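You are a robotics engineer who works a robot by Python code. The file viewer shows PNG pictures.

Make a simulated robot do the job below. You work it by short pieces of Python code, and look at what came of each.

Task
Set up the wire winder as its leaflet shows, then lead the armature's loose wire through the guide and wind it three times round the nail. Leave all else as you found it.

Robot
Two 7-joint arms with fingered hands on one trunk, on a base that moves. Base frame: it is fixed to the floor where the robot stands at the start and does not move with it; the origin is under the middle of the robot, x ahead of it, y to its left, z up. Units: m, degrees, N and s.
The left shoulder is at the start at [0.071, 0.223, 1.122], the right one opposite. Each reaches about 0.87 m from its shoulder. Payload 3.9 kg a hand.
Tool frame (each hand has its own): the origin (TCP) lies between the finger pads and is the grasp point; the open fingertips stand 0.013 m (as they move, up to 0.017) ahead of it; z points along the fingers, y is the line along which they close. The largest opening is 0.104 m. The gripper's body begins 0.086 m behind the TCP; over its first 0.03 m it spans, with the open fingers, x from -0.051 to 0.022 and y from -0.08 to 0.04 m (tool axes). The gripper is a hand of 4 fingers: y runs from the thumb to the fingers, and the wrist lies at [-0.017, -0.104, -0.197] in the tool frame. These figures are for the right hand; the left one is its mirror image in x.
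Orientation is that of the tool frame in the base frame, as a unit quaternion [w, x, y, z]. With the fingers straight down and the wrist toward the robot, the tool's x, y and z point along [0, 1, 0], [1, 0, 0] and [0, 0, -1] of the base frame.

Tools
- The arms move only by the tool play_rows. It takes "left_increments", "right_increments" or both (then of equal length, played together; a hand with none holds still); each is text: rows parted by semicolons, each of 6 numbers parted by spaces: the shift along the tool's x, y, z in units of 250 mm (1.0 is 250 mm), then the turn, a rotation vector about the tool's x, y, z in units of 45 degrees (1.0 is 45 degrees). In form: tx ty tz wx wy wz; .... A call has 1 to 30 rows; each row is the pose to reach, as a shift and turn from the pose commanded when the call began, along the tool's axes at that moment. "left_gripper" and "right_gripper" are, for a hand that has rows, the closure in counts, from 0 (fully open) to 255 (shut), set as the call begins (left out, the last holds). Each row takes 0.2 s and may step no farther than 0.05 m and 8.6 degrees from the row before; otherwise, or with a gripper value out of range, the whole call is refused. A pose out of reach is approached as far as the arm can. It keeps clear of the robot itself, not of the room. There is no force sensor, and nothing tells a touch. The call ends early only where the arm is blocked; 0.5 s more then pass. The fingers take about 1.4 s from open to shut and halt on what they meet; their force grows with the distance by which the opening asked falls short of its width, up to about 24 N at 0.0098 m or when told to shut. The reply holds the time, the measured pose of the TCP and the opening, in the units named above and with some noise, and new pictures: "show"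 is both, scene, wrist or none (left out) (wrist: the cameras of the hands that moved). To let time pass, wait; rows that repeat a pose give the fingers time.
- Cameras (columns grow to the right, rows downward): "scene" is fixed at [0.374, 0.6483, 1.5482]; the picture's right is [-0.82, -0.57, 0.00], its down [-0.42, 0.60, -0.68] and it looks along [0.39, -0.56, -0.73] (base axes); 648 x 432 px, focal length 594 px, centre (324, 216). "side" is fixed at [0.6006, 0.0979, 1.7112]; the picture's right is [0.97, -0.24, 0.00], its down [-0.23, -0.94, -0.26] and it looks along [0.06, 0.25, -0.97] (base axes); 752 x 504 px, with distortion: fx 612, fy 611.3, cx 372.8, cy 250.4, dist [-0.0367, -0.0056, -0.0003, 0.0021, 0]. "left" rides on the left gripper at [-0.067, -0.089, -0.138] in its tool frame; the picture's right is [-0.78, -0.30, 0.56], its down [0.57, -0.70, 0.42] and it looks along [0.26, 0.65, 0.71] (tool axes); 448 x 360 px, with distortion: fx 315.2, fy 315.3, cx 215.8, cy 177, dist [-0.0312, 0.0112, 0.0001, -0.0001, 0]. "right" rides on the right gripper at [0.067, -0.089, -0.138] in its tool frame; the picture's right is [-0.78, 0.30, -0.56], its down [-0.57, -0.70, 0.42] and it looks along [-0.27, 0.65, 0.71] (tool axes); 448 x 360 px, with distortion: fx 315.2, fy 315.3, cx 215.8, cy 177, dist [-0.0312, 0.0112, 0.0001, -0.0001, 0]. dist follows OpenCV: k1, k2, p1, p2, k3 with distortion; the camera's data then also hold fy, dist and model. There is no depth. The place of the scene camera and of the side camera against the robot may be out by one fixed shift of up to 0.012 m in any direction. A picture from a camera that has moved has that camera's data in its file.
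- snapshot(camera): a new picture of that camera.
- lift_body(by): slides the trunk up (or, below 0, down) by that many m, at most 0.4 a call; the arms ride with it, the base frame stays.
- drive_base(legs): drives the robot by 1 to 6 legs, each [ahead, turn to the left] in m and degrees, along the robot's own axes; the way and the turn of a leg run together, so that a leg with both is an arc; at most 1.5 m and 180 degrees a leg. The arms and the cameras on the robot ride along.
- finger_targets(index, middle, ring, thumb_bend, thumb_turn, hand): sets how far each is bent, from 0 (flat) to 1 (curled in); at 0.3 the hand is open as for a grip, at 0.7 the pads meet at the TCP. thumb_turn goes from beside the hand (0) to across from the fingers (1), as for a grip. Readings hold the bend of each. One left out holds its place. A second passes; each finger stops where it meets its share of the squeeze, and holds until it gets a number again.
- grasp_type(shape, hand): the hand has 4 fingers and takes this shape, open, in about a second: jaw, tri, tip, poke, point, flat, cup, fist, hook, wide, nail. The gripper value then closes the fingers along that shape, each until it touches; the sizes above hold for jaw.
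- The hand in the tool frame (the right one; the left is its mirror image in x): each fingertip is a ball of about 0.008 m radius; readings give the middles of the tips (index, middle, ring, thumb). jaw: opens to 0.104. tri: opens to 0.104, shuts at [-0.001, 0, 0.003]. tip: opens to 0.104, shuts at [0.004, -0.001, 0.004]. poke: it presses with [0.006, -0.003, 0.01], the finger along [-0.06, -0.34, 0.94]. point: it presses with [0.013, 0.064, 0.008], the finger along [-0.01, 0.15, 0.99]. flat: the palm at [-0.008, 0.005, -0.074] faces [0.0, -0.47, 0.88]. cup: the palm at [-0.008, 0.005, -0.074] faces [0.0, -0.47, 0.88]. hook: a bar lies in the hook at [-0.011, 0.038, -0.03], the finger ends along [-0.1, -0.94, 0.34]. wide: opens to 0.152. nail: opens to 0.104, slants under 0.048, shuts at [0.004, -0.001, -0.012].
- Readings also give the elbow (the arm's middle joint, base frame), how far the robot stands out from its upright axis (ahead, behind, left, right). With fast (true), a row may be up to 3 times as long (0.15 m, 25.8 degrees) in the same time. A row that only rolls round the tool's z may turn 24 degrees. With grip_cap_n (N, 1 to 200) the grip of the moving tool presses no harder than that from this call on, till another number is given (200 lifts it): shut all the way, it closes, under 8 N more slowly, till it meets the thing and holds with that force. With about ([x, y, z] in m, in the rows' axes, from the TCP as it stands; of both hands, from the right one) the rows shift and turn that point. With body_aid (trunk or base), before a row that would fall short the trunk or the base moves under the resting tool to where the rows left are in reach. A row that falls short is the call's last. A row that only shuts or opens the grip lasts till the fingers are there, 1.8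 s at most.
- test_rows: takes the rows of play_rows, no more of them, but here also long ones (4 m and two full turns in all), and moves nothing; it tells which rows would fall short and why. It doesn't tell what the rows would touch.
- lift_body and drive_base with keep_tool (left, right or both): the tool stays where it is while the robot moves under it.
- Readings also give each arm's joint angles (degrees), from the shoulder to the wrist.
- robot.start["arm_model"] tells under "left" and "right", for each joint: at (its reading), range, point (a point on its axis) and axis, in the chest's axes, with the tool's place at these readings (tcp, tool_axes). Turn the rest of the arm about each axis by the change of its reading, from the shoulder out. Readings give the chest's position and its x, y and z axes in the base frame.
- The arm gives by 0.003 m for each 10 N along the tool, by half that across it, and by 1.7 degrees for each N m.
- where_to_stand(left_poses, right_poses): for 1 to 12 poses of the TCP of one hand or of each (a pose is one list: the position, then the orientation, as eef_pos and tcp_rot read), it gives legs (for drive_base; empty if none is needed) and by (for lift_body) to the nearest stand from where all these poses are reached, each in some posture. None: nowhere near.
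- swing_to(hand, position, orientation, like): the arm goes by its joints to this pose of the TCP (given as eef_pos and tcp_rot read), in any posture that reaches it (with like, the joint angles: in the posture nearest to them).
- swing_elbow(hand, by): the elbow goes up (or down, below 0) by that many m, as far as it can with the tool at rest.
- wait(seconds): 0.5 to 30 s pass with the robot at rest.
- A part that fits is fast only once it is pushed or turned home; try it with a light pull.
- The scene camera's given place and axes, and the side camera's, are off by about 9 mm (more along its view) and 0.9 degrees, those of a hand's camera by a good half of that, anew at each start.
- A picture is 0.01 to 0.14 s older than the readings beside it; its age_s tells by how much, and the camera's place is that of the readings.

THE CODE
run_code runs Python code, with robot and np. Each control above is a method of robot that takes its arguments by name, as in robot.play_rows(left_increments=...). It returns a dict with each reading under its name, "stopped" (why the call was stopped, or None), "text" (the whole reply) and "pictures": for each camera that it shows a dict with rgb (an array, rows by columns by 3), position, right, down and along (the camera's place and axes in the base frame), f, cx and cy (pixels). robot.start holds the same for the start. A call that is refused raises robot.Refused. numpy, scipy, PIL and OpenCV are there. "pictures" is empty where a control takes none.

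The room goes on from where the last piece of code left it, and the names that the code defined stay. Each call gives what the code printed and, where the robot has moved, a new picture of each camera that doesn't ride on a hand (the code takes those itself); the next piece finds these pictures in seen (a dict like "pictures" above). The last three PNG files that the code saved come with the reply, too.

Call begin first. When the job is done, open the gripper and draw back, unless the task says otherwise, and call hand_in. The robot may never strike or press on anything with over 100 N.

Request:
begin()

```text
The code runs in /workdir/runs/start0.
t: 0.0
left_eef_pos: [0.4169, 0.4411, 1.0522]
left_tcp_rot: [0.0, 0.708, 0.706, 0.0]
left_grip_width: 0.104
left_shape: jaw
left_bend: [0.3, 0.3, 0.3, 0.3, 0.98]
left_fingertips: [[-0.0124, 0.0594, 0.003], [0.0106, 0.0604, 0.0036], [0.0346, 0.0603, -0.0001], [-0.0005, -0.0602, 0.0011]]
left_joint angles: [2.8, 53.1, 39.9, 133.0, 66.4, -109.4, 16.7]
left_elbow: [0.1048, 0.4624, 0.9652]
right_eef_pos: [0.5051, -0.0135, 1.114]
right_tcp_rot: [0.0, 0.707, 0.707, 0.0]
right_grip_width: 0.1037
right_shape: jaw
right_bend: [0.3, 0.3, 0.3, 0.3, 0.98]
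right_fingertips: [[0.0115, 0.0591, 0.0034], [-0.0106, 0.0599, 0.0042], [-0.0345, 0.0589, 0.0001], [0.0003, -0.0597, 0.0006]]
right_joint angles: [92.7, 53.5, -52.7, 103.4, -107.1, 97.7, -114.1]
right_elbow: [0.3344, -0.353, 1.2156]
trunk travel left (down, up): [-0.575, 0.365]
robot x, y, heading: [0.0008, 0.0027, -0.0]
stands out: [0.582, 0.235, 0.539, 0.424]
chest position: [0.0004, 0.0006, 1.1223]
chest axes: [[1.0, 0.0, -0.0002], [0.0, 1.0, -0.0001], [0.0002, 0.0001, 1.0]]
at 0 s; pictures: scene, side
```

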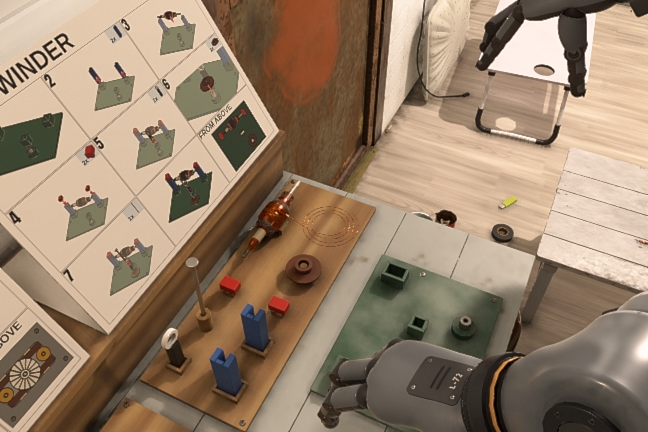

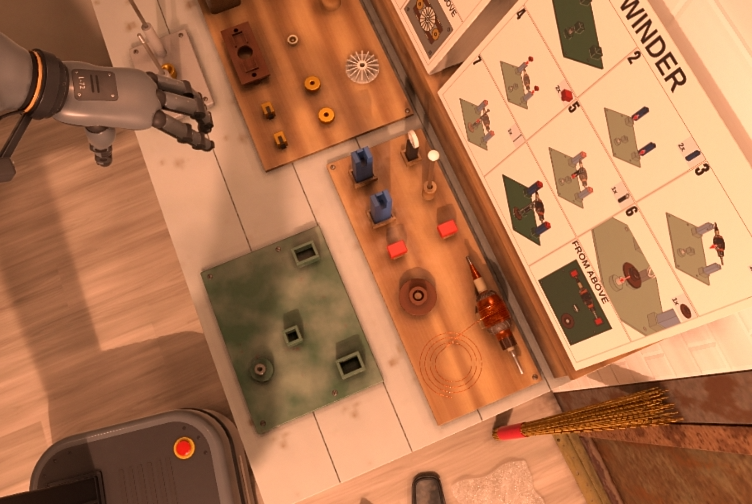

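```python
from PIL import Image
import cv2, json
print(robot.start.keys())
for k,v in robot.start.items():
    if k not in('pictures','text'): print(k, v)
P=robot.start['pictures']
for k,v in P.items():
    print(k,{a:b for a,b in v.items() if a!='rgb'})
def crop(pic,box,s,name):
    rgb=pic['rgb'] if isinstance(pic,dict) else pic
    im=Image.fromarray(np.asarray(rgb,dtype=np.uint8)).crop(box)
    im=im.resize((int(im.width*s),int(im.height*s)),Image.LANCZOS); im.save(name); return im
crop(P['scene'],(0,0,300,340),4,'a.png')
crop(P['side'],(440,0,752,380),4,'b.png').rotate(90+25,expand=True,resample=Image.BICUBIC).save('b.png')
crop(P['side'],(190,110,560,450),3.5,'c.png')
```

```text
dict_keys(['stopped', 'text', 't', 'left_eef_pos', 'left_tcp_rot', 'left_grip_width', 'left_shape', 'left_bend', 'left_fingertips', 'left_joint angles', 'left_elbow', 'right_eef_pos', 'right_tcp_rot', 'right_grip_width', 'right_shape', 'right_bend', 'right_fingertips', 'right_joint angles', 'right_elbow', 'trunk travel left (down, up)', 'robot x, y, heading', 'stands out', 'chest position', 'chest axes', 'pictures', 'arm_model'])
stopped None
t 0.0
left_eef_pos [0.4169, 0.4411, 1.0522]
left_tcp_rot [0.0, 0.708, 0.706, 0.0]
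left_grip_width 0.104
left_shape jaw
left_bend [0.3, 0.3, 0.3, 0.3, 0.98]
left_fingertips [[-0.0124, 0.0594, 0.003], [0.0106, 0.0604, 0.0036], [0.0346, 0.0603, -0.0001], [-0.0005, -0.0602, 0.0011]]
left_joint angles [2.8, 53.1, 39.9, 133.0, 66.4, -109.4, 16.7]
left_elbow [0.1048, 0.4624, 0.9652]
right_eef_pos [0.5051, -0.0135, 1.114]
right_tcp_rot [0.0, 0.707, 0.707, 0.0]
right_grip_width 0.1037
right_shape jaw
right_bend [0.3, 0.3, 0.3, 0.3, 0.98]
right_fingertips [[0.0115, 0.0591, 0.0034], [-0.0106, 0.0599, 0.0042], [-0.0345, 0.0589, 0.0001], [0.0003, -0.0597, 0.0006]]
right_joint angles [92.7, 53.5, -52.7, 103.4, -107.1, 97.7, -114.1]
right_elbow [0.3344, -0.353, 1.2156]
trunk travel left (down, up) [-0.575, 0.365]
robot x, y, heading [0.0008, 0.0027, -0.0]
stands out [0.582, 0.235, 0.539, 0.424]
chest position [0.0004, 0.0006, 1.1223]
chest axes [[1.0, 0.0, -0.0002], [0.0, 1.0, -0.0001], [0.0002, 0.0001, 1.0]]
arm_model {'left': {'at': [2.76, 53.05, 39.88, 132.96, 66.43, -109.45, 16.67], 'range': [[-66.0, 170.0], [-23.0, 147.0], [-147.0, 147.0], [2.0, 144.0], [-164.0, 164.0], [-115.0, 115.0], [-172.0, 172.0]], 'point': [[0.0698, 0.1534, 0.0001], [0.0708, 0.2229, 0.0001], [0.0742, 0.2922, -0.0519], [0.1044, 0.4651, -0.1571], [0.1773, 0.4606, -0.0708], [0.3121, 0.4569, 0.1275], [0.3452, 0.4569, 0.0836]], 'axis': [[0.0, -0.9553, -0.2956], [0.9988, -0.0143, 0.0462], [-0.0392, -0.799, 0.6001], [0.6622, -0.4705, -0.5832], [-0.5209, 0.2705, -0.8096], [-0.229, -0.958, -0.1727], [-0.6019, -0.0001, 0.7985]], 'slides': [False, False, False, False, False, False, False], 'tcp': [0.4166, 0.4401, -0.069], 'tool_axes': [[0.0, 1.0, 0.0001], [1.0, 0.0, 0.0001], [0.0001, 0.0001, -1.0]]}, 'right': {'at': [92.74, 53.52, -52.71, 103.45, -107.14, 97.66, -114.08], 'range': [[-66.0, 170.0],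 [-23.0, 147.0], [-147.0, 147.0], [2.0, 144.0], [-164.0, 164.0], [-115.0, 115.0], [-172.0, 172.0]], 'point': [[0.0698, -0.1537, 0.0001], [0.0903, -0.2168, 0.0206], [0.1601, -0.2649, 0.039], [0.3362, -0.3534, 0.0941], [0.389, -0.2653, 0.1413], [0.4003, -0.0305, 0.1886], [0.4334, -0.0305, 0.1446]], 'axis': [[0.0, -0.9554, 0.2954], [0.048, -0.2951, -0.9543], [0.8047, -0.5546, 0.212], [-0.3967, -0.2366, 0.8869], [0.2425, 0.9049, 0.3499], [-0.7291, 0.4079, -0.5496], [0.6019, 0.0001, -0.7985]], 'slides': [False, False, False, False, False, False, False], 'tcp': [0.5048, -0.0137, -0.008], 'tool_axes': [[-0.0002, 1.0, 0.0], [1.0, 0.0002, 0.0001], [0.0001, 0.0, -1.0]]}}
scene {'position': array([0.374 , 0.6483, 1.5482]), 'right': array([-0.8212, -0.5707,  0.    ]), 'down': array([-0.4193,  0.6033, -0.6784]), 'along': array([ 0.3871, -0.5571, -0.7347]), 'f': 593.5, 'cx': 324.0, 'cy': 216.0, 'age_s': 0.097}
right {'position': array([0.4157, 0.054 , 1.2523]), 'right': array([ 0.2962, -0.7747,  0.5585]), 'down': array([-0.7009, -0.5737, -0.424 ]), 'along': array([ 0.6489, -0.2659, -0.7128]), 'f': 315.2, 'cx': 215.8, 'cy': 177.0, 'fy': 315.3, 'dist': array([-0.0312,  0.0112,  0.0001, -0.0001,  0.    ]), 'model': 'radial', 'age_s': 0.022}
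left {'position': array([0.3269, 0.3729, 1.1898]), 'right': array([-0.2974, -0.7753, -0.5572]), 'down': array([-0.7019,  0.5732, -0.423 ]), 'along': array([ 0.6473,  0.2653, -0.7147]), 'f': 315.2, 'cx': 215.8, 'cy': 177.0, 'fy': 315.3, 'dist': array([-0.0312,  0.0112,  0.0001, -0.0001,  0.    ]), 'model': 'radial', 'age_s': 0.026}
side {'position': array([0.6006, 0.0979, 1.7112]), 'right': array([ 0.9708, -0.2397,  0.    ]), 'down': array([-0.2316, -0.9379, -0.2584]), 'along': array([ 0.0619,  0.2508, -0.966 ]), 'f': 612.0, 'cx': 372.8, 'cy': 250.4, 'fy': 611.3, 'dist': array([-0.0367, -0.0056, -0.0003,  0.0021,  0.    ]), 'model': 'radial', 'age_s': 0.084}
at 0 s; pictures: a.png, b.png, c.png
```

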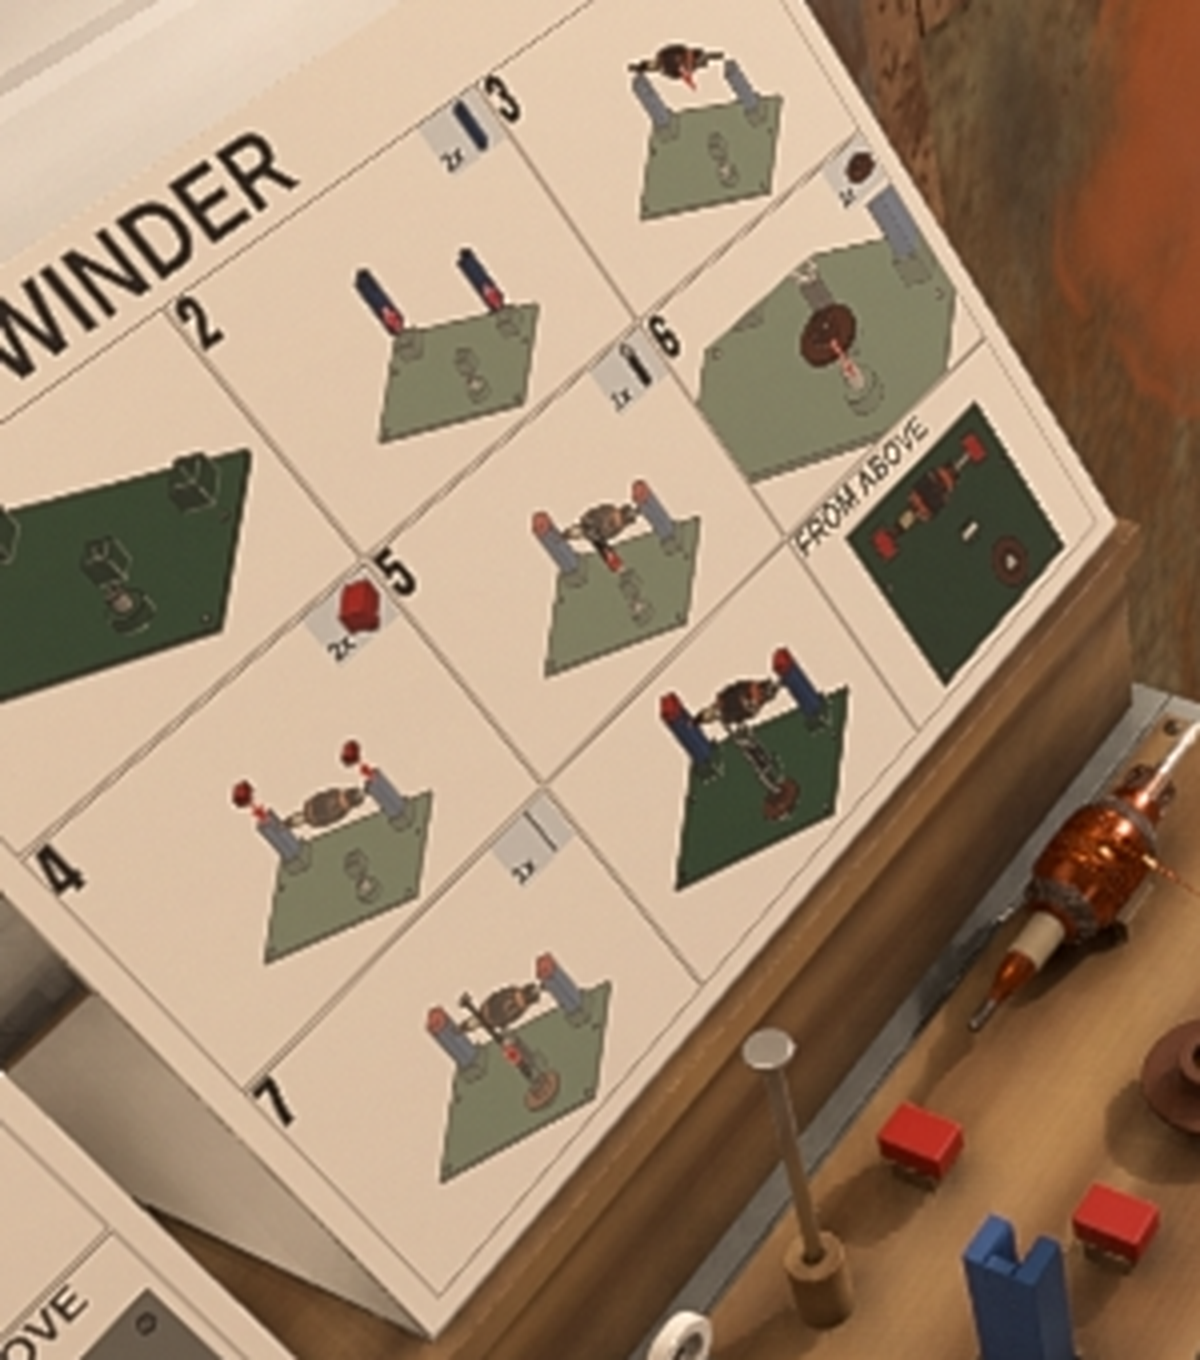

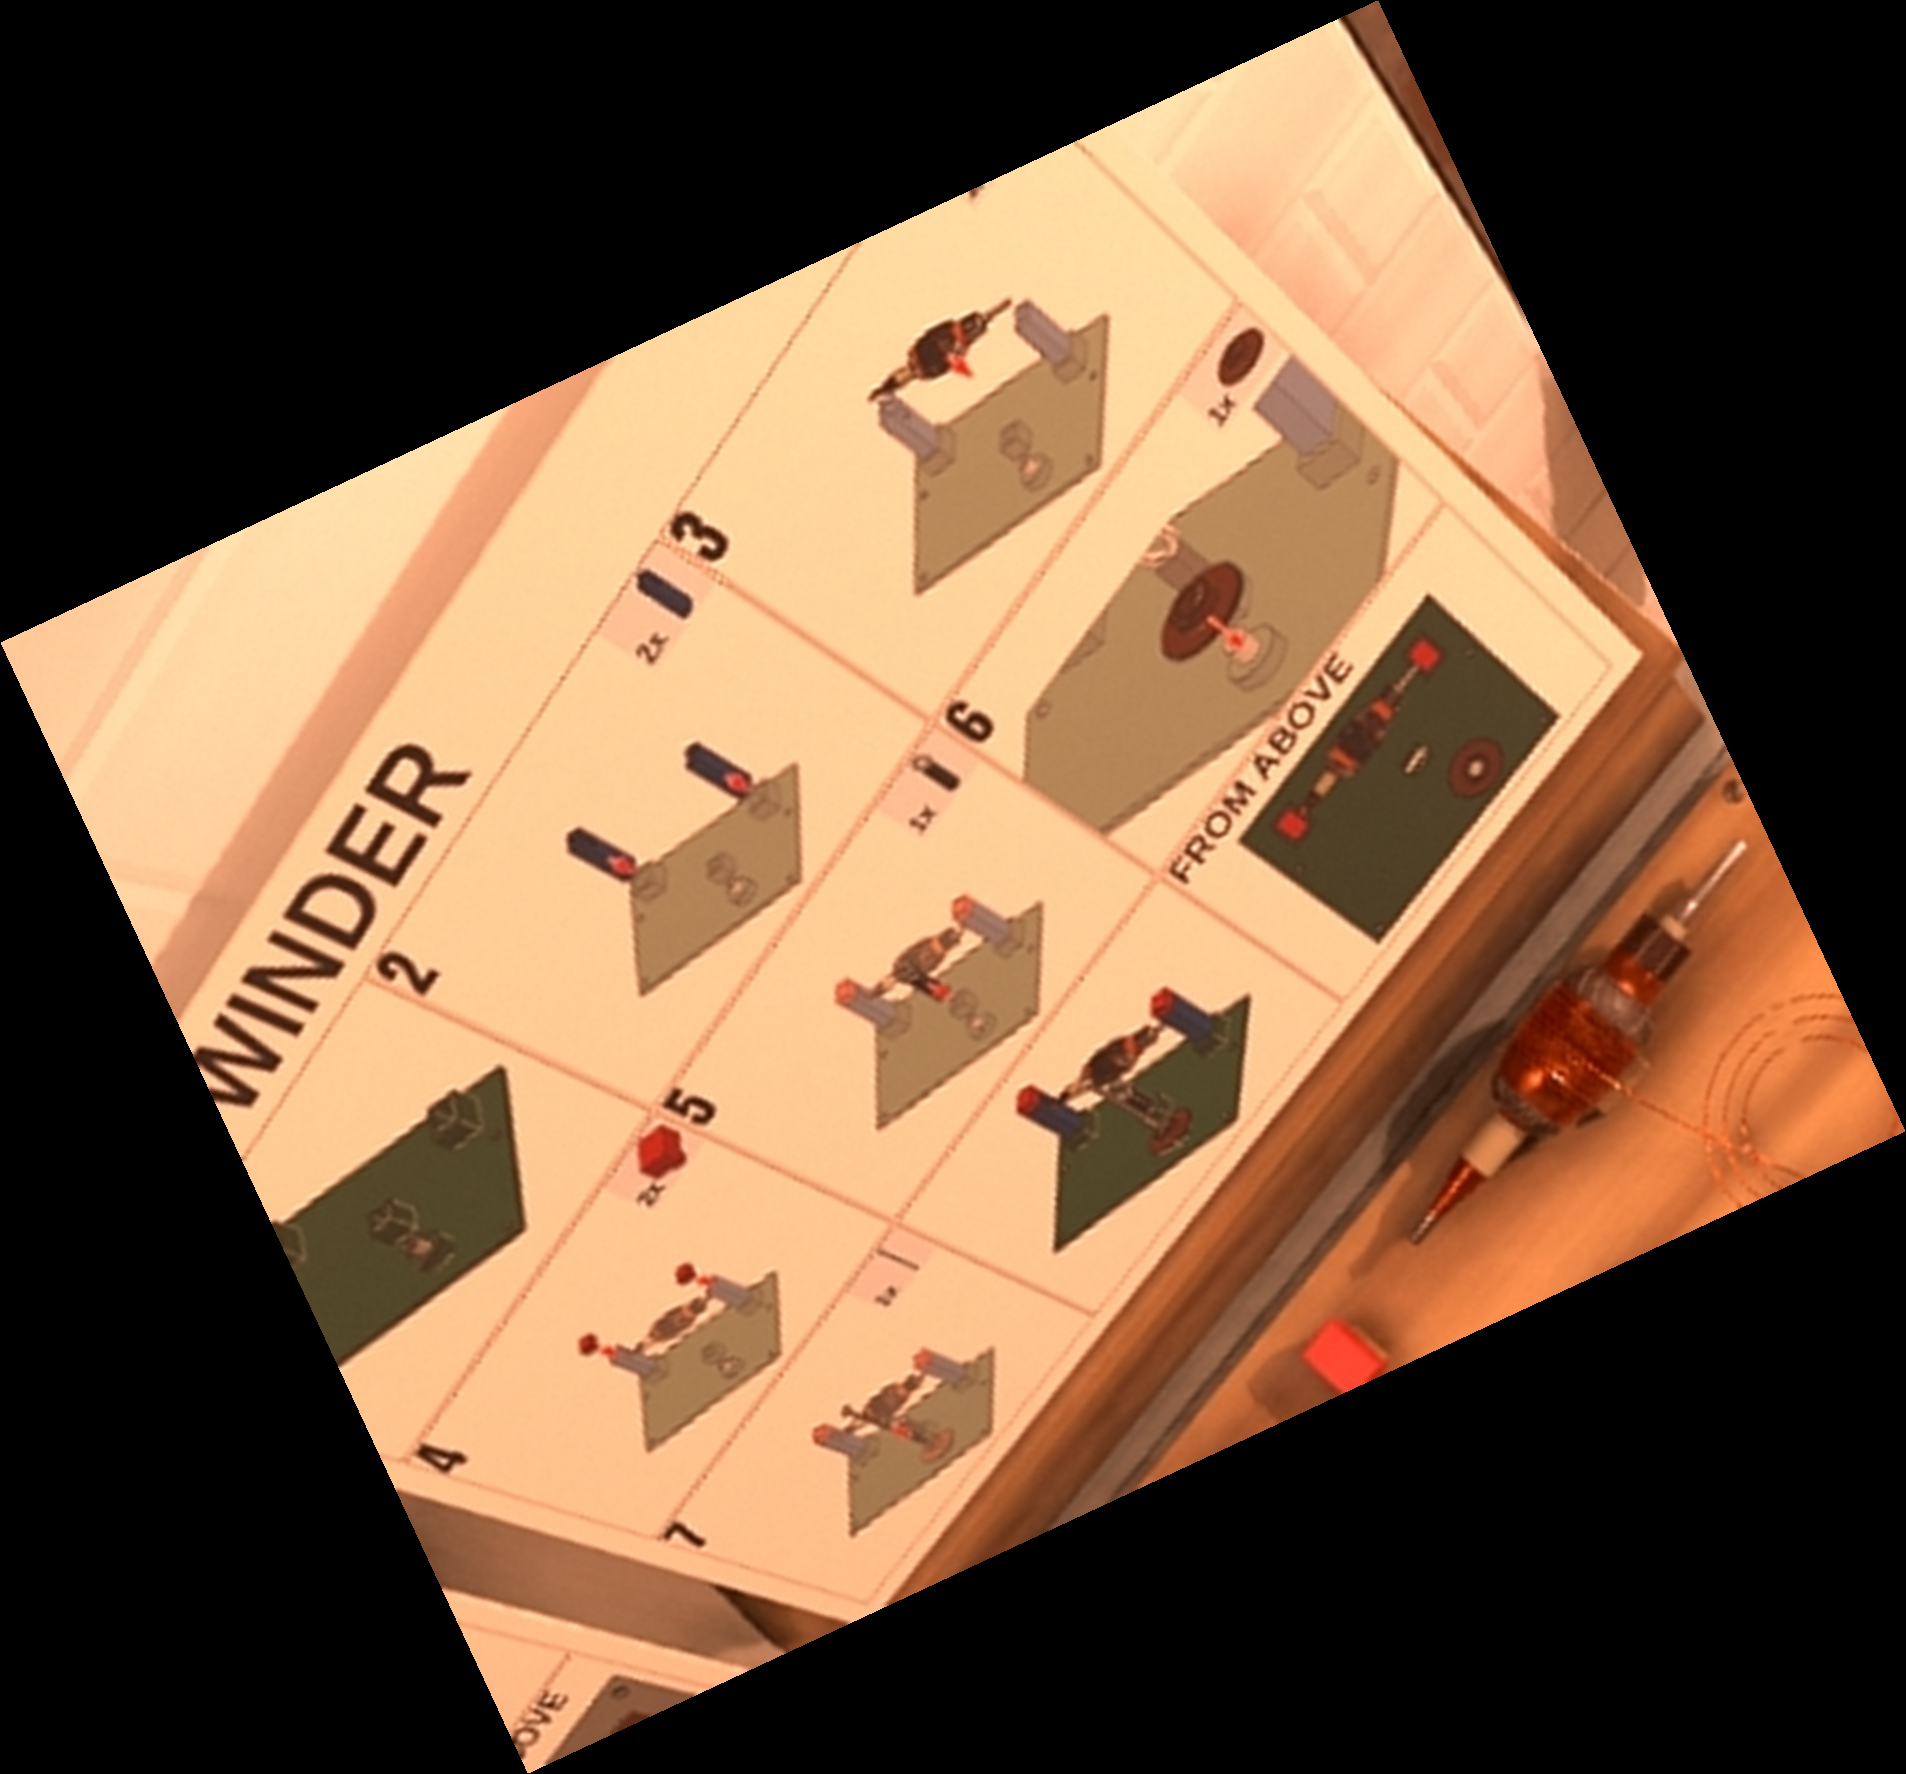

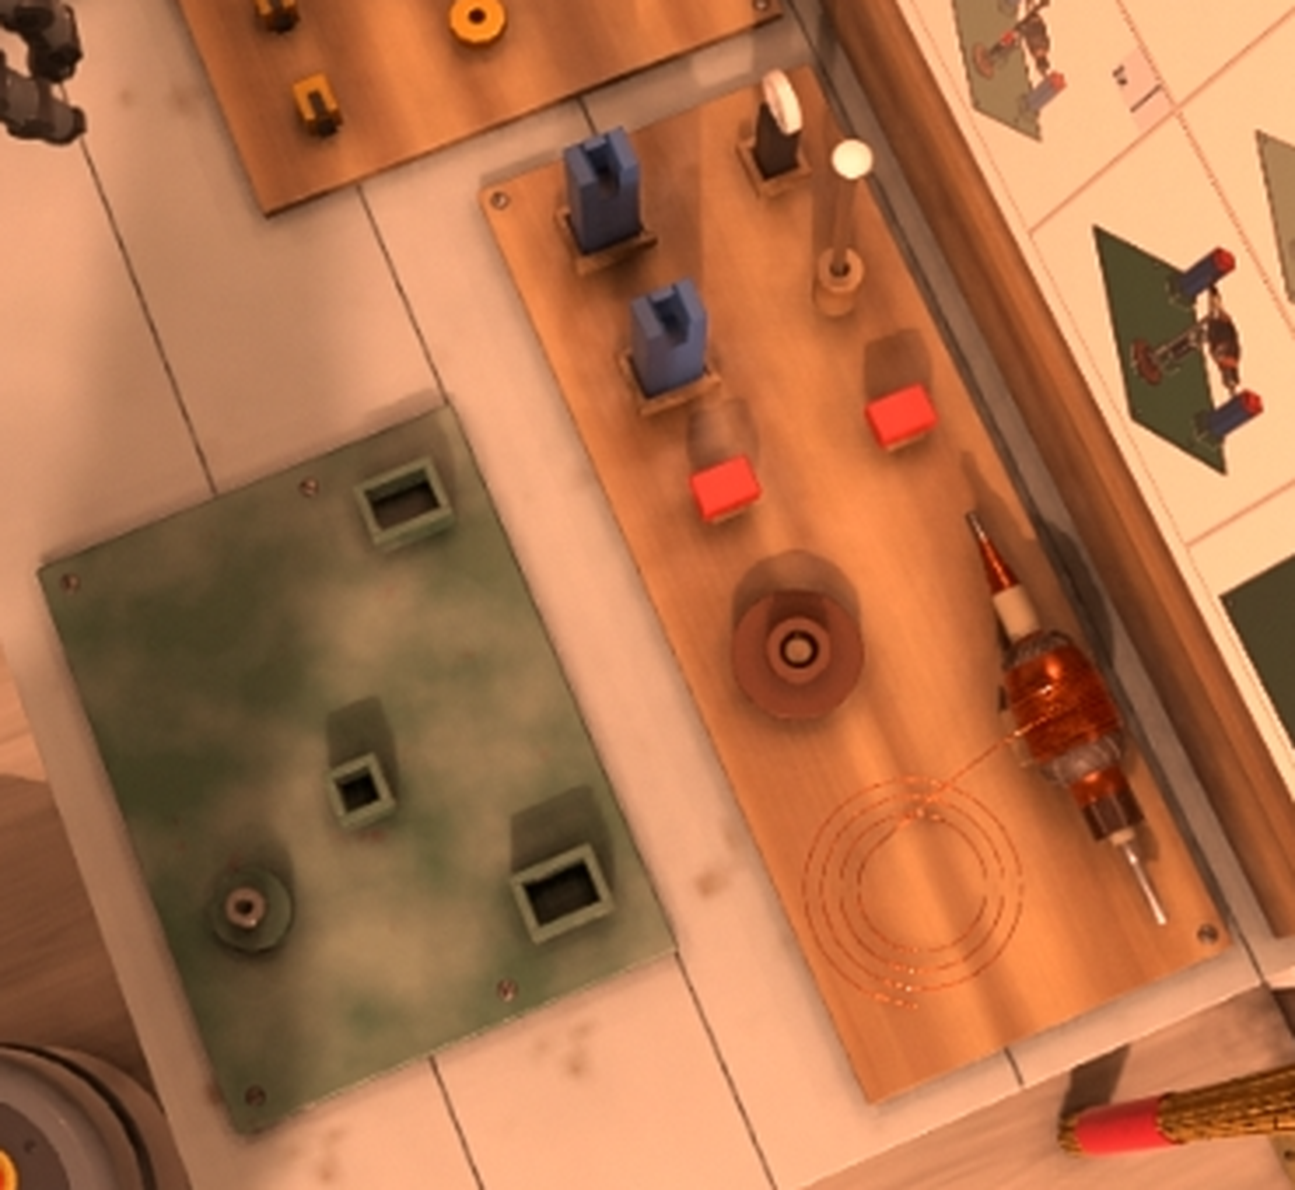

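```python
import time
from scipy.spatial.transform import Rotation as Rot
from scipy.optimize import least_squares
def K(p): return np.array([[p['f'],0,p['cx']],[0,p.get('fy',p['f']),p['cy']],[0,0,1.]])
def Rc(p):
    M=np.array([p['right'],p['down'],p['along']],float)
    u,s,vt=np.linalg.svd(M); return u@vt
def ray(p,uv):
    d=np.array(p.get('dist',np.zeros(5)),float)
    n=cv2.undistortPoints(np.array([[uv]],float),K(p),d)[0,0]
    v=Rc(p).T@np.array([n[0],n[1],1.]); return np.array(p['position'],float),v/np.linalg.norm(v)
def proj(p,X):
    X=np.atleast_2d(np.array(X,float)); c=(X-p['position'])@Rc(p).T
    uv,_=cv2.projectPoints(c,np.zeros(3),np.zeros(3),K(p),np.array(p.get('dist',np.zeros(5)),float))
    uv=uv[:,0]; return uv if len(uv)>1 else uv[0]
def onz(p,uv,z):
    o,v=ray(p,uv); return o+v*(z-o[2])/v[2]
def tri(*obs):
    A=np.zeros((3,3));b=np.zeros(3)
    for p,uv in obs:
        o,v=ray(p,uv); M=np.eye(3)-np.outer(v,v); A+=M;b+=M@o
    X=np.linalg.solve(A,b)
    return X,[float(np.round(np.linalg.norm(proj(p,X)-uv),1)) for p,uv in obs]
np.set_printoptions(precision=4,suppress=True,linewidth=150)
S0,D0=P['scene'],P['side']
def cs(x,y): return (190+x/3.5-0.5+0.14,110+y/3.5-0.5+0.14)
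for n,a,b in [('nailhead',(192,262),cs(852,158)),('cap1',(230,284),cs(900,412)),('cap2',(279,303),cs(725,486)),('disc',(303.5,265),cs(798,650)),('boss',(466,321),cs(244,907)),('gsock',(418,322),cs(360,789)),('psockR',(396,270),cs(560,890)),('basecorner',(384,255),cs(678,952)),('traycorner',(375,207),cs(872,1103)),('shaftend',(244,256),cs(971,514)),('shaftend2',(298,182),cs(1163,921))]:
    print(n,*tri((S0,a),(D0,b)))
Image.fromarray(np.hstack([P['left']['rgb'],P['right']['rgb']])).resize((1792,720),Image.LANCZOS).save('a.png')
crop(S0,(130,160,540,432),3.5,'b.png')
```

```text
nailhead [0.7475 0.3832 1.0031] [1.3, 1.2]
cap1 [0.7627 0.321  0.8783] [1.3, 1.3]
cap2 [0.6862 0.3078 0.8797] [1.0, 0.9]
disc [0.6975 0.2361 0.8792] [0.9, 0.9]
boss [0.4658 0.1901 0.8804] [0.7, 0.7]
gsock [0.518  0.2245 0.8756] [0.7, 0.7]
psockR [0.5848 0.1677 0.8779] [0.7, 0.8]
basecorner [0.623  0.135  0.8518] [1.3, 1.4]
traycorner [0.6825 0.062  0.8576] [0.4, 0.5]
shaftend [0.7782 0.2725 0.8799] [1.4, 1.5]
shaftend2 [0.807  0.1008 0.8756] [0.5, 0.6]
at 0 s; pictures: a.png, b.png
```

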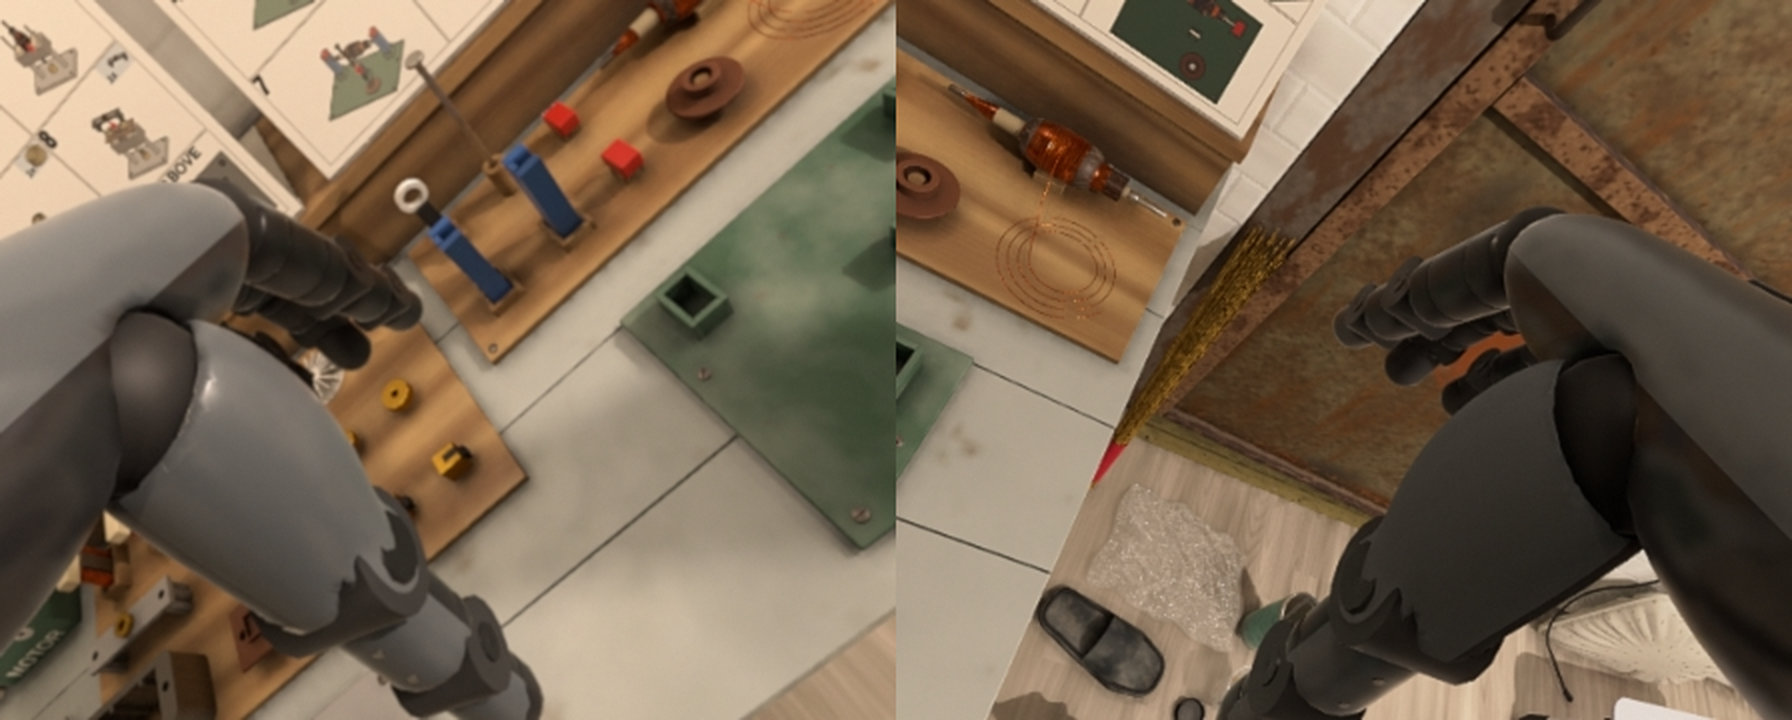

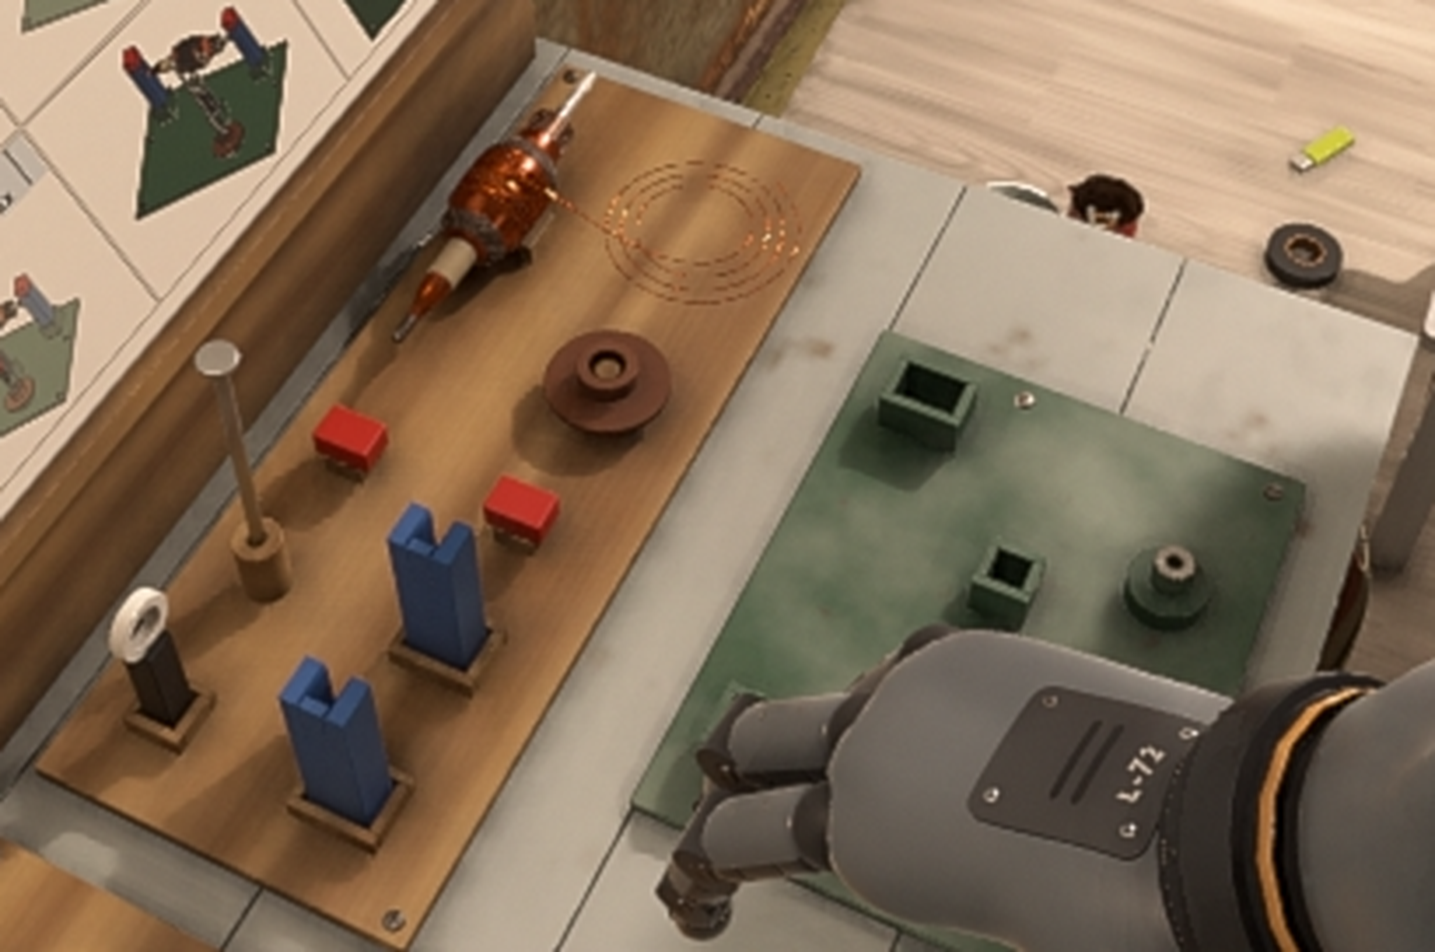

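```python
r=robot.snapshot(camera='left'); print(r.keys()); print(r['text'][:800])
rs=[robot.wait(seconds=0.5) for i in range(4)]
for r in rs: print(r['t'],r['left_eef_pos'],r['left_tcp_rot'],r['right_eef_pos'],r['right_tcp_rot'],r['robot x, y, heading'],r['chest position'])
for i in range(4):
    r=robot.snapshot(camera='left');p=r['pictures']['left'];print(p['position'],p['right'],p['along'])
help(robot)
```

```text
dict_keys(['stopped', 'text', 'taken', 'pictures'])
taken
0.5 [0.4169, 0.4411, 1.0522] [0.0, 0.708, 0.706, 0.0] [0.5051, -0.0135, 1.1139] [0.0, 0.707, 0.707, 0.0] [0.0008, 0.0027, -0.0] [0.0004, 0.0006, 1.1223]
1.0 [0.4169, 0.4411, 1.0522] [0.0, 0.708, 0.706, 0.0] [0.5051, -0.0135, 1.114] [0.0, 0.707, 0.707, 0.0] [0.0008, 0.0027, -0.0] [0.0004, 0.0006, 1.1223]
1.5 [0.4169, 0.4411, 1.0522] [0.0, 0.708, 0.706, 0.0] [0.5051, -0.0135, 1.114] [0.0, 0.707, 0.707, 0.0] [0.0008, 0.0027, -0.0] [0.0004, 0.0006, 1.1223]
2.0 [0.4169, 0.4411, 1.0522] [0.0, 0.708, 0.706, 0.0] [0.5051, -0.0135, 1.114] [0.0, 0.707, 0.707, 0.0] [0.0008, 0.0027, -0.0] [0.0004, 0.0006, 1.1223]
[0.3269 0.3729 1.1898] [-0.2974 -0.7753 -0.5572] [ 0.6473  0.2653 -0.7146]
[0.3269 0.3729 1.1898] [-0.2974 -0.7753 -0.5572] [ 0.6473  0.2653 -0.7146]
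[0.3269 0.3729 1.1898] [-0.2974 -0.7753 -0.5572] [ 0.6473  0.2653 -0.7146]
[0.3269 0.3729 1.1898] [-0.2974 -0.7753 -0.5572] [ 0.6473  0.2653 -0.7146]
Help on Robot in module __main__ object:

class Robot(builtins.object)
 |  Methods defined here:
 |
 |  __getattr__(self, name)
 |
 |  __init__(self)
 |      Initialize self.  See help(type(self)) for accurate signature.
 |
 |  ----------------------------------------------------------------------
 |  Data descriptors defined here:
 |
 |  __dict__
 |      dictionary for instance variables
 |
 |  __weakref__
 |      list of weak references to the object
 |
 |  ----------------------------------------------------------------------
 |  Data and other attributes defined here:
 |
 |  Refused = <class '__main__.Refused'>
at 2 s; pictures: scene, side
```

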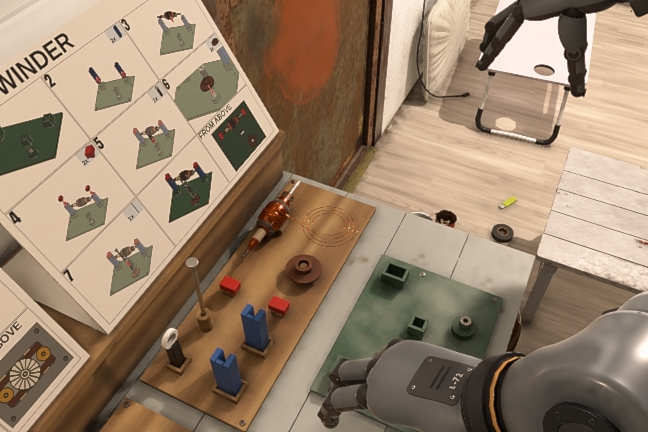

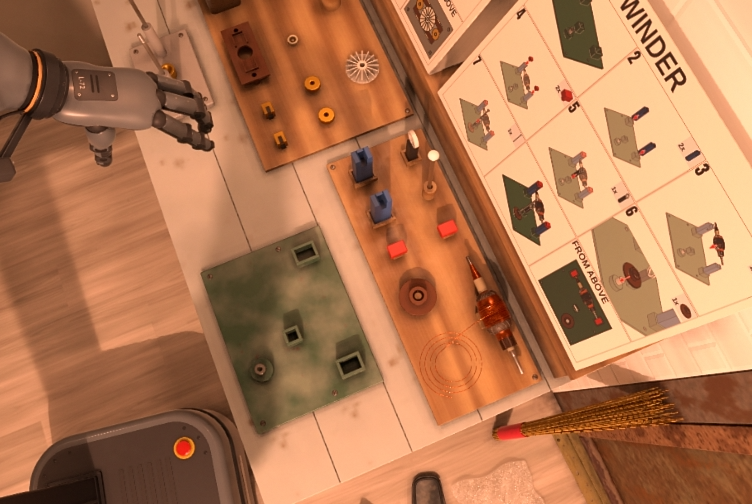

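```python
def q2R(q): return Rot.from_quat([q[1],q[2],q[3],q[0]]).as_matrix()
def R2q(R):
    q=Rot.from_matrix(R).as_quat(); return [float(q[3]),float(q[0]),float(q[1]),float(q[2])]
last=dict(rs[-1]); cmd={}
def upd(r):
    global last
    last.update({k:v for k,v in r.items() if k!='pictures'}); return r
def meas(h): return np.array(last[h+'_eef_pos']),q2R(last[h+'_tcp_rot'])
def sync(h=None):
    for k in ([h] if h else ['left','right']): cmd[k]=meas(k)
sync()
RD=np.array([[0,1,0],[1,0,0],[0,0,-1.]]).T
def rz(a): return Rot.from_euler('z',a,degrees=True).as_matrix()
def rax(ax,a): ax=np.array(ax,float); return Rot.from_rotvec(ax/np.linalg.norm(ax)*np.radians(a)).as_matrix()
def down(yaw): return rz(yaw)@RD
def rowtxt(h,poses):
    p0,R0=cmd[h]; out=[]
    for p,R in poses:
        t=R0.T@(p-p0)/0.25; w=Rot.from_matrix(R0.T@R).as_rotvec()/np.radians(45)
        out.append(' '.join('%.6f'%x for x in list(t)+list(w)))
    return ';'.join(out)
def interp(a,b,step=0.03,astep=6,n=None):
    (p0,R0),(p1,R1)=a,b; w=Rot.from_matrix(R0.T@R1).as_rotvec()
    if n is None: n=max(1,int(np.ceil(max(np.linalg.norm(p1-p0)/step,np.degrees(np.linalg.norm(w))/astep)-1e-9)))
    return [(p0+(p1-p0)*i/n,R0@Rot.from_rotvec(w*i/n).as_matrix()) for i in range(1,n+1)]
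def err(h):
    p,R=meas(h); return (p-cmd[h][0])*1000, np.degrees(Rot.from_matrix(R@cmd[h][1].T).as_rotvec())
def play(h,poses,grip=None,quiet=False,**kw):
    for i in range(0,len(poses),30):
        ch=poses[i:i+30]; a={h+'_increments':rowtxt(h,ch)}
        if grip is not None and i==0: a[h+'_gripper']=int(grip)
        r=upd(robot.play_rows(**a,**kw)); cmd[h]=(np.array(ch[-1][0],float),ch[-1][1])
        e,ea=err(h)
        if r['stopped'] or np.linalg.norm(e)>8:
            print('!! stopped',r['stopped'],'err',e,ea); print(r['text'][:400]); sync(h); return r
    if not quiet: print(h,'at',meas(h)[0],'err mm',np.round(e,1),'deg',np.round(ea,1),'w',last[h+'_grip_width'])
    return r
def move(h,p=None,R=None,step=0.03,astep=6,grip=None,d=None,**kw):
    if d is not None: p=cmd[h][0]+np.array(d,float)
    p=cmd[h][0] if p is None else np.array(p,float); R=cmd[h][1] if R is None else R
    return play(h,interp(cmd[h],(p,R),step,astep),grip,**kw)
def test(h,poses):
    r=robot.test_rows(**{h+'_increments':rowtxt(h,poses)}); print(r['text'][:900]); return r
def snap(c):
    p=robot.snapshot(camera=c)['pictures'][c]
    if c in('left','right'): p['tool']=meas(c)
    p['cam']=c; return p
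def show(pics,name='a.png',s=2,cols=2):
    ims=[np.asarray(p['rgb'] if isinstance(p,dict) else p,dtype=np.uint8) for p in pics]
    H=max(i.shape[0] for i in ims);W=max(i.shape[1] for i in ims); cols=min(cols,len(ims)); rows=(len(ims)+cols-1)//cols
    out=np.zeros((rows*H,cols*W,3),np.uint8)
    for k,i in enumerate(ims): out[(k//cols)*H:(k//cols)*H+i.shape[0],(k%cols)*W:(k%cols)*W+i.shape[1]]=i
    im=Image.fromarray(out); im.resize((int(im.width*s),int(im.height*s)),Image.LANCZOS).save(name)
for n,a,b in [('leaf BR',(278,130),(577,371)),('leaf BL',(108,333),(438,95)),('7',(69,275),(476,62)),('3',(125,25),(703,168)),('tray far corner',(292,173),(541,380)),('base NR',(503,298),(260,434))]:
    print(n,*tri((S0,a),(D0,b)))
for uv in [(258,503),(130,140),(105,20)]: print(onz(D0,uv,0.85))
for uv in [(235,420),(260,500),(35,470)]: print('robot base',onz(D0,uv,0.28))
```

```text
leaf BR [0.8543 0.0861 0.952 ] [0.6, 0.8]
leaf BL [0.7898 0.4898 0.9505] [0.4, 0.4]
7 [0.83   0.4844 1.0256] [0.9, 0.8]
3 [0.9582 0.2401 1.1721] [2.0, 2.5]
tray far corner [0.8306 0.0855 0.8712] [0.3, 0.4]
base NR [0.4441 0.1072 0.853 ] [1.4, 1.4]
[0.4251 0.0219 0.85  ]
[0.3336 0.5831 0.85  ]
[0.3211 0.8092 0.85  ]
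robot base [0.2933 0.1577 0.28  ]
robot base [ 0.3144 -0.0234  0.28  ]
robot base [-0.1697  0.1547  0.28  ]
at 2 s; pictures: none, as the robot has not moved
```

```python
TH=9.2
CAL=[]
def shot(h,p,R):
    move(h,p,R); s=snap(h); CAL.append(s); return s
a=[shot('left',(0.56,0.44,1.08),down(TH)),
   shot('left',(0.66,0.32,1.08),down(TH)),
   shot('left',(0.52,0.32,1.04),down(TH)),
   shot('left',(0.40,0.32,1.00),down(TH))]
show(a)
```

```text
left at [0.5604 0.4394 1.0815] err mm [ 0.4 -0.6  1.5] deg [-0.   0.2  0. ] w 0.104
left at [0.66   0.3206 1.0814] err mm [0.  0.6 1.4] deg [0.1 0.1 0. ] w 0.104
left at [0.5199 0.3195 1.0413] err mm [-0.1 -0.5  1.3] deg [-0.1 -0.2  0.2] w 0.104
!! stopped None err [45.7  0.5 16.2] [-0.1485 -0.1745  0.2062]
t: 8.2
left_eef_pos: [0.4457, 0.3205, 1.0162]
left_tcp_rot: [0.002, 0.647, 0.763, 0.0]
left_grip_width: 0.104
left_shape: jaw
left_bend: [0.3, 0.3, 0.3, 0.3, 0.98]
left_fingertips: [[-0.0124, 0.0594, 0.003], [0.0106, 0.0604, 0.0036], [0.0346, 0.0603, -0.0001], [-0.0005, -0.0602, 0.0011]]
left_joint angles: [12.2, 45.3, 12.5, 144.0, 43.6, -114.7, 39.3]
left_elbow: [0.1567, 0.4304, 0.9326]
left hand
at 8 s; pictures: scene, side, a.png
```

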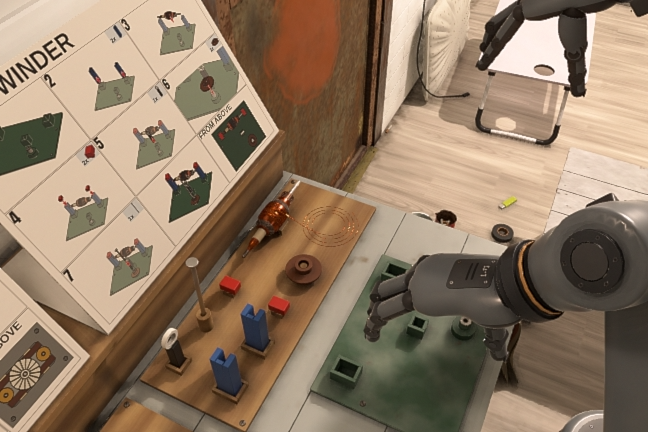

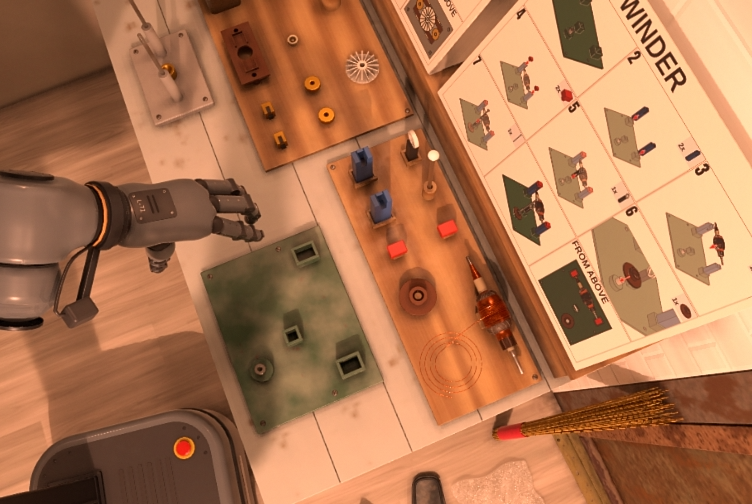

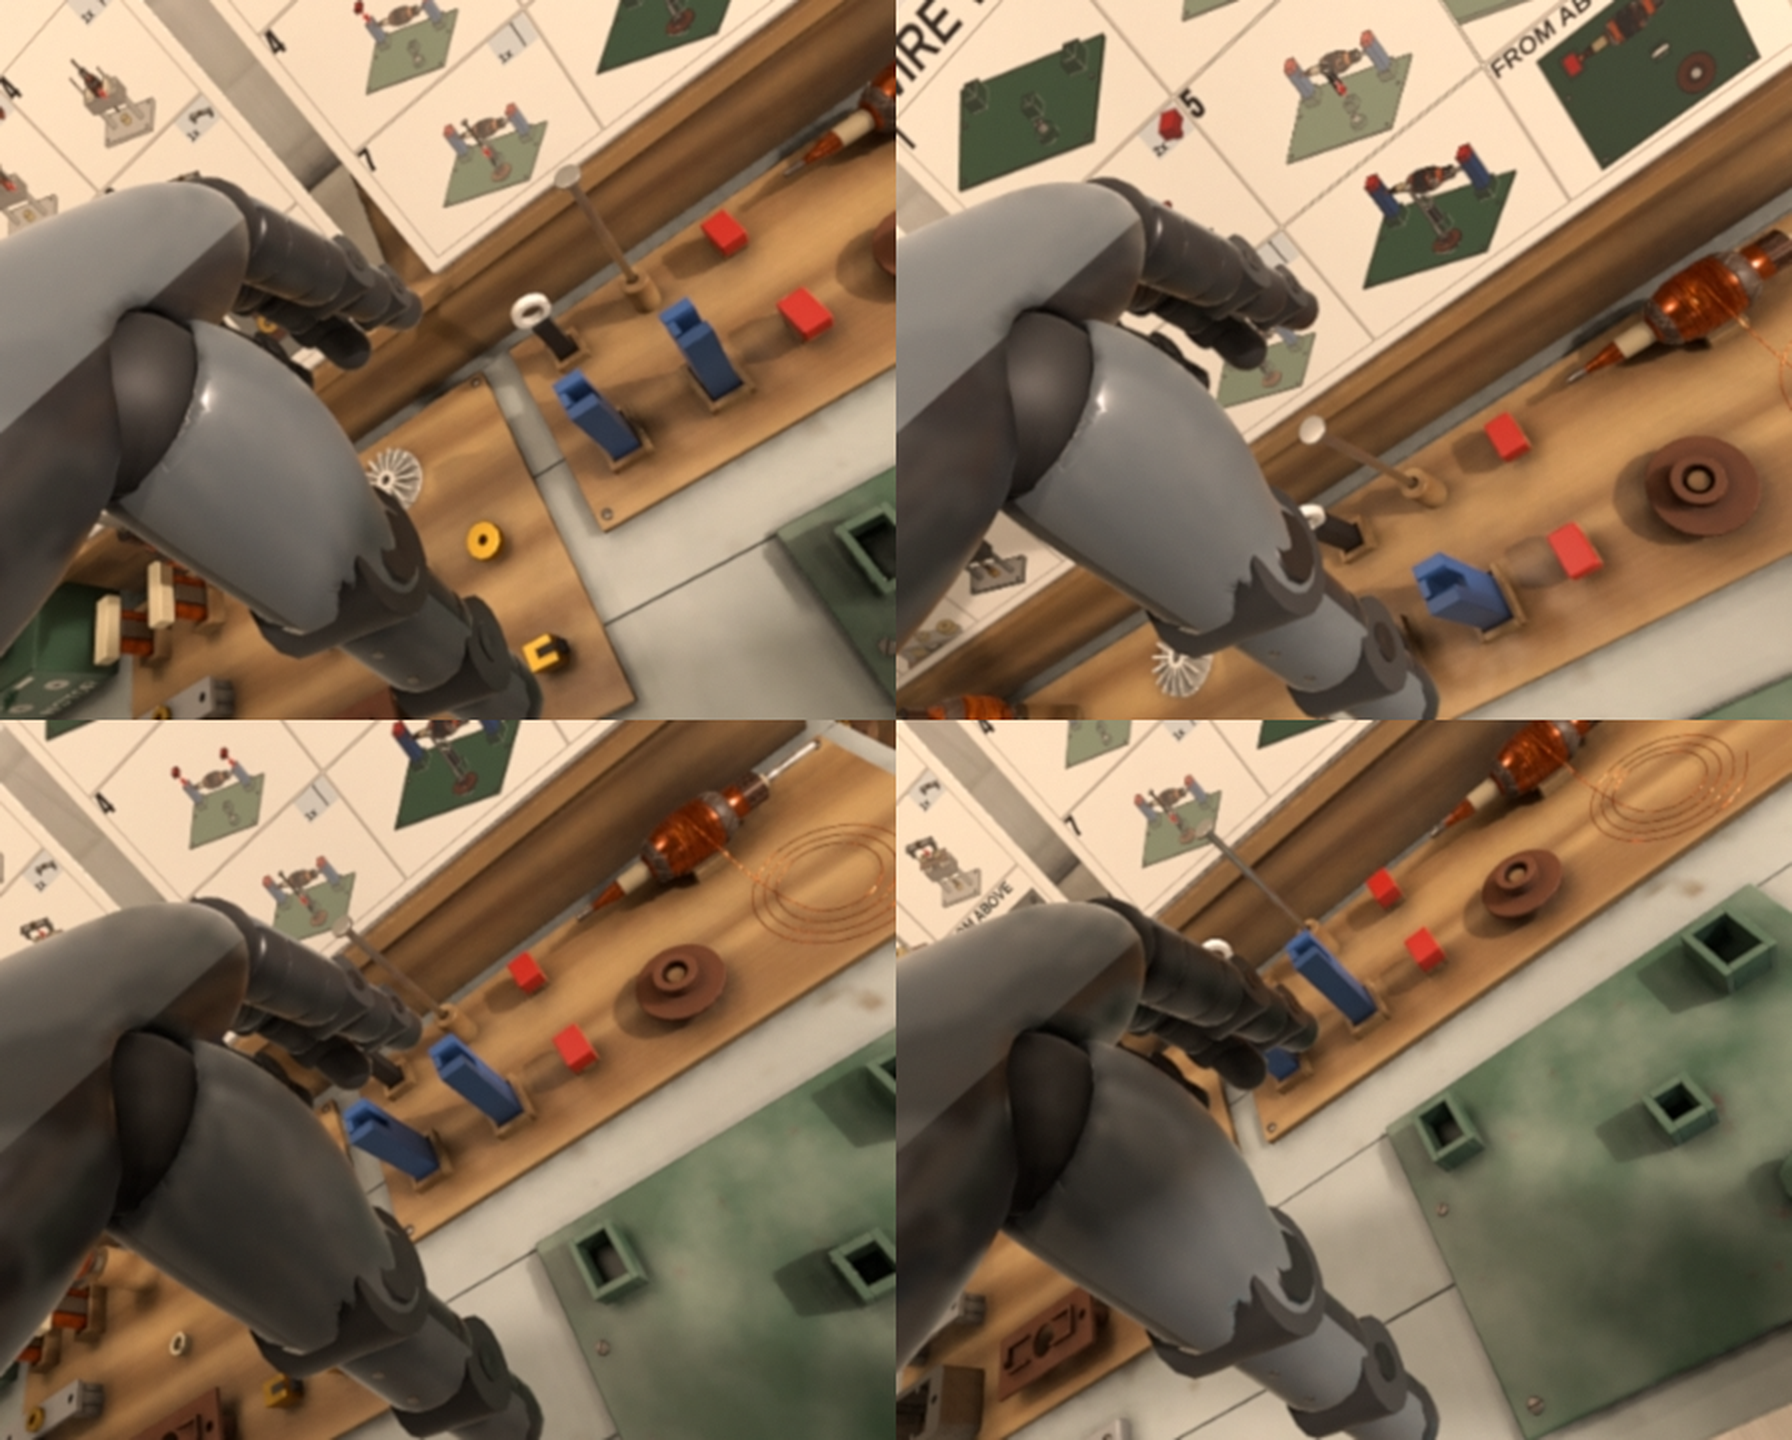

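```python
AM=robot.start['arm_model']
def fk(h,q,chest=None,full=False):
    m=AM[h]; T=np.eye(4); pts=[]
    for i in range(7):
        R=rax(m['axis'][i],q[i]-m['at'][i]); p=np.array(m['point'][i]); A=np.eye(4);A[:3,:3]=R;A[:3,3]=p-R@p
        pts.append(T[:3,:3]@p+T[:3,3]); T=T@A
    p=T[:3,:3]@np.array(m['tcp'])+T[:3,3]; R=T[:3,:3]@np.array(m['tool_axes']).T
    cp,cR=chest if chest is not None else (np.array(last['chest position']),np.array(last['chest axes']).T)
    if full: return cp+cR@p,cR@R,np.array([cp+cR@x for x in pts])
    return cp+cR@p,cR@R
print(fk('left',last['left_joint angles'])[0],meas('left')[0])
def ik(h,p,R,q0=None,chest=None,margin=3):
    q0=np.array(last[h+'_joint angles'] if q0 is None else q0,float); rg=np.array(AM[h]['range']); lo=rg[:,0]+margin;hi=rg[:,1]-margin
    def f(q):
        a,B=fk(h,q,chest); return np.r_[(a-p)*1000,np.degrees(Rot.from_matrix(B@R.T).as_rotvec())*3,(q-q0)*0.003]
    s=least_squares(f,np.clip(q0,lo+.1,hi-.1),bounds=(lo,hi),max_nfev=60)
    return s.x,np.linalg.norm(s.fun[:6])
move('left',(0.55,0.32,1.08))
a=[shot('left',(0.62,0.22,1.06),down(TH)),
   shot('left',(0.70,0.22,1.10),rz(TH)@rax((0,1,0),-20)@RD),
   shot('left',(0.76,0.25,1.20),rz(TH)@rax((0,1,0),-30)@RD),
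   shot('left',(0.58,0.30,1.07),rz(-25)@RD)]
show(a)
```

```text
[0.4464 0.3207 1.0177] [0.4457 0.3205 1.0162]
left at [0.5497 0.3181 1.0794] err mm [-0.3 -1.9 -0.6] deg [0.1 0.3 0.1] w 0.104
left at [0.6209 0.2184 1.0584] err mm [ 0.9 -1.6 -1.6] deg [0.2 0.4 0.1] w 0.104
left at [0.7018 0.2198 1.0981] err mm [ 1.8 -0.2 -1.9] deg [ 0.1  0.5 -0.2] w 0.104
left at [0.7617 0.2486 1.1976] err mm [ 1.7 -1.4 -2.4] deg [ 0.3  0.5 -0.1] w 0.104
left at [0.5809 0.299  1.0703] err mm [ 0.9 -1.   0.3] deg [ 0.5  0.1 -0.2] w 0.104
at 16 s; pictures: scene, side, a.png
```

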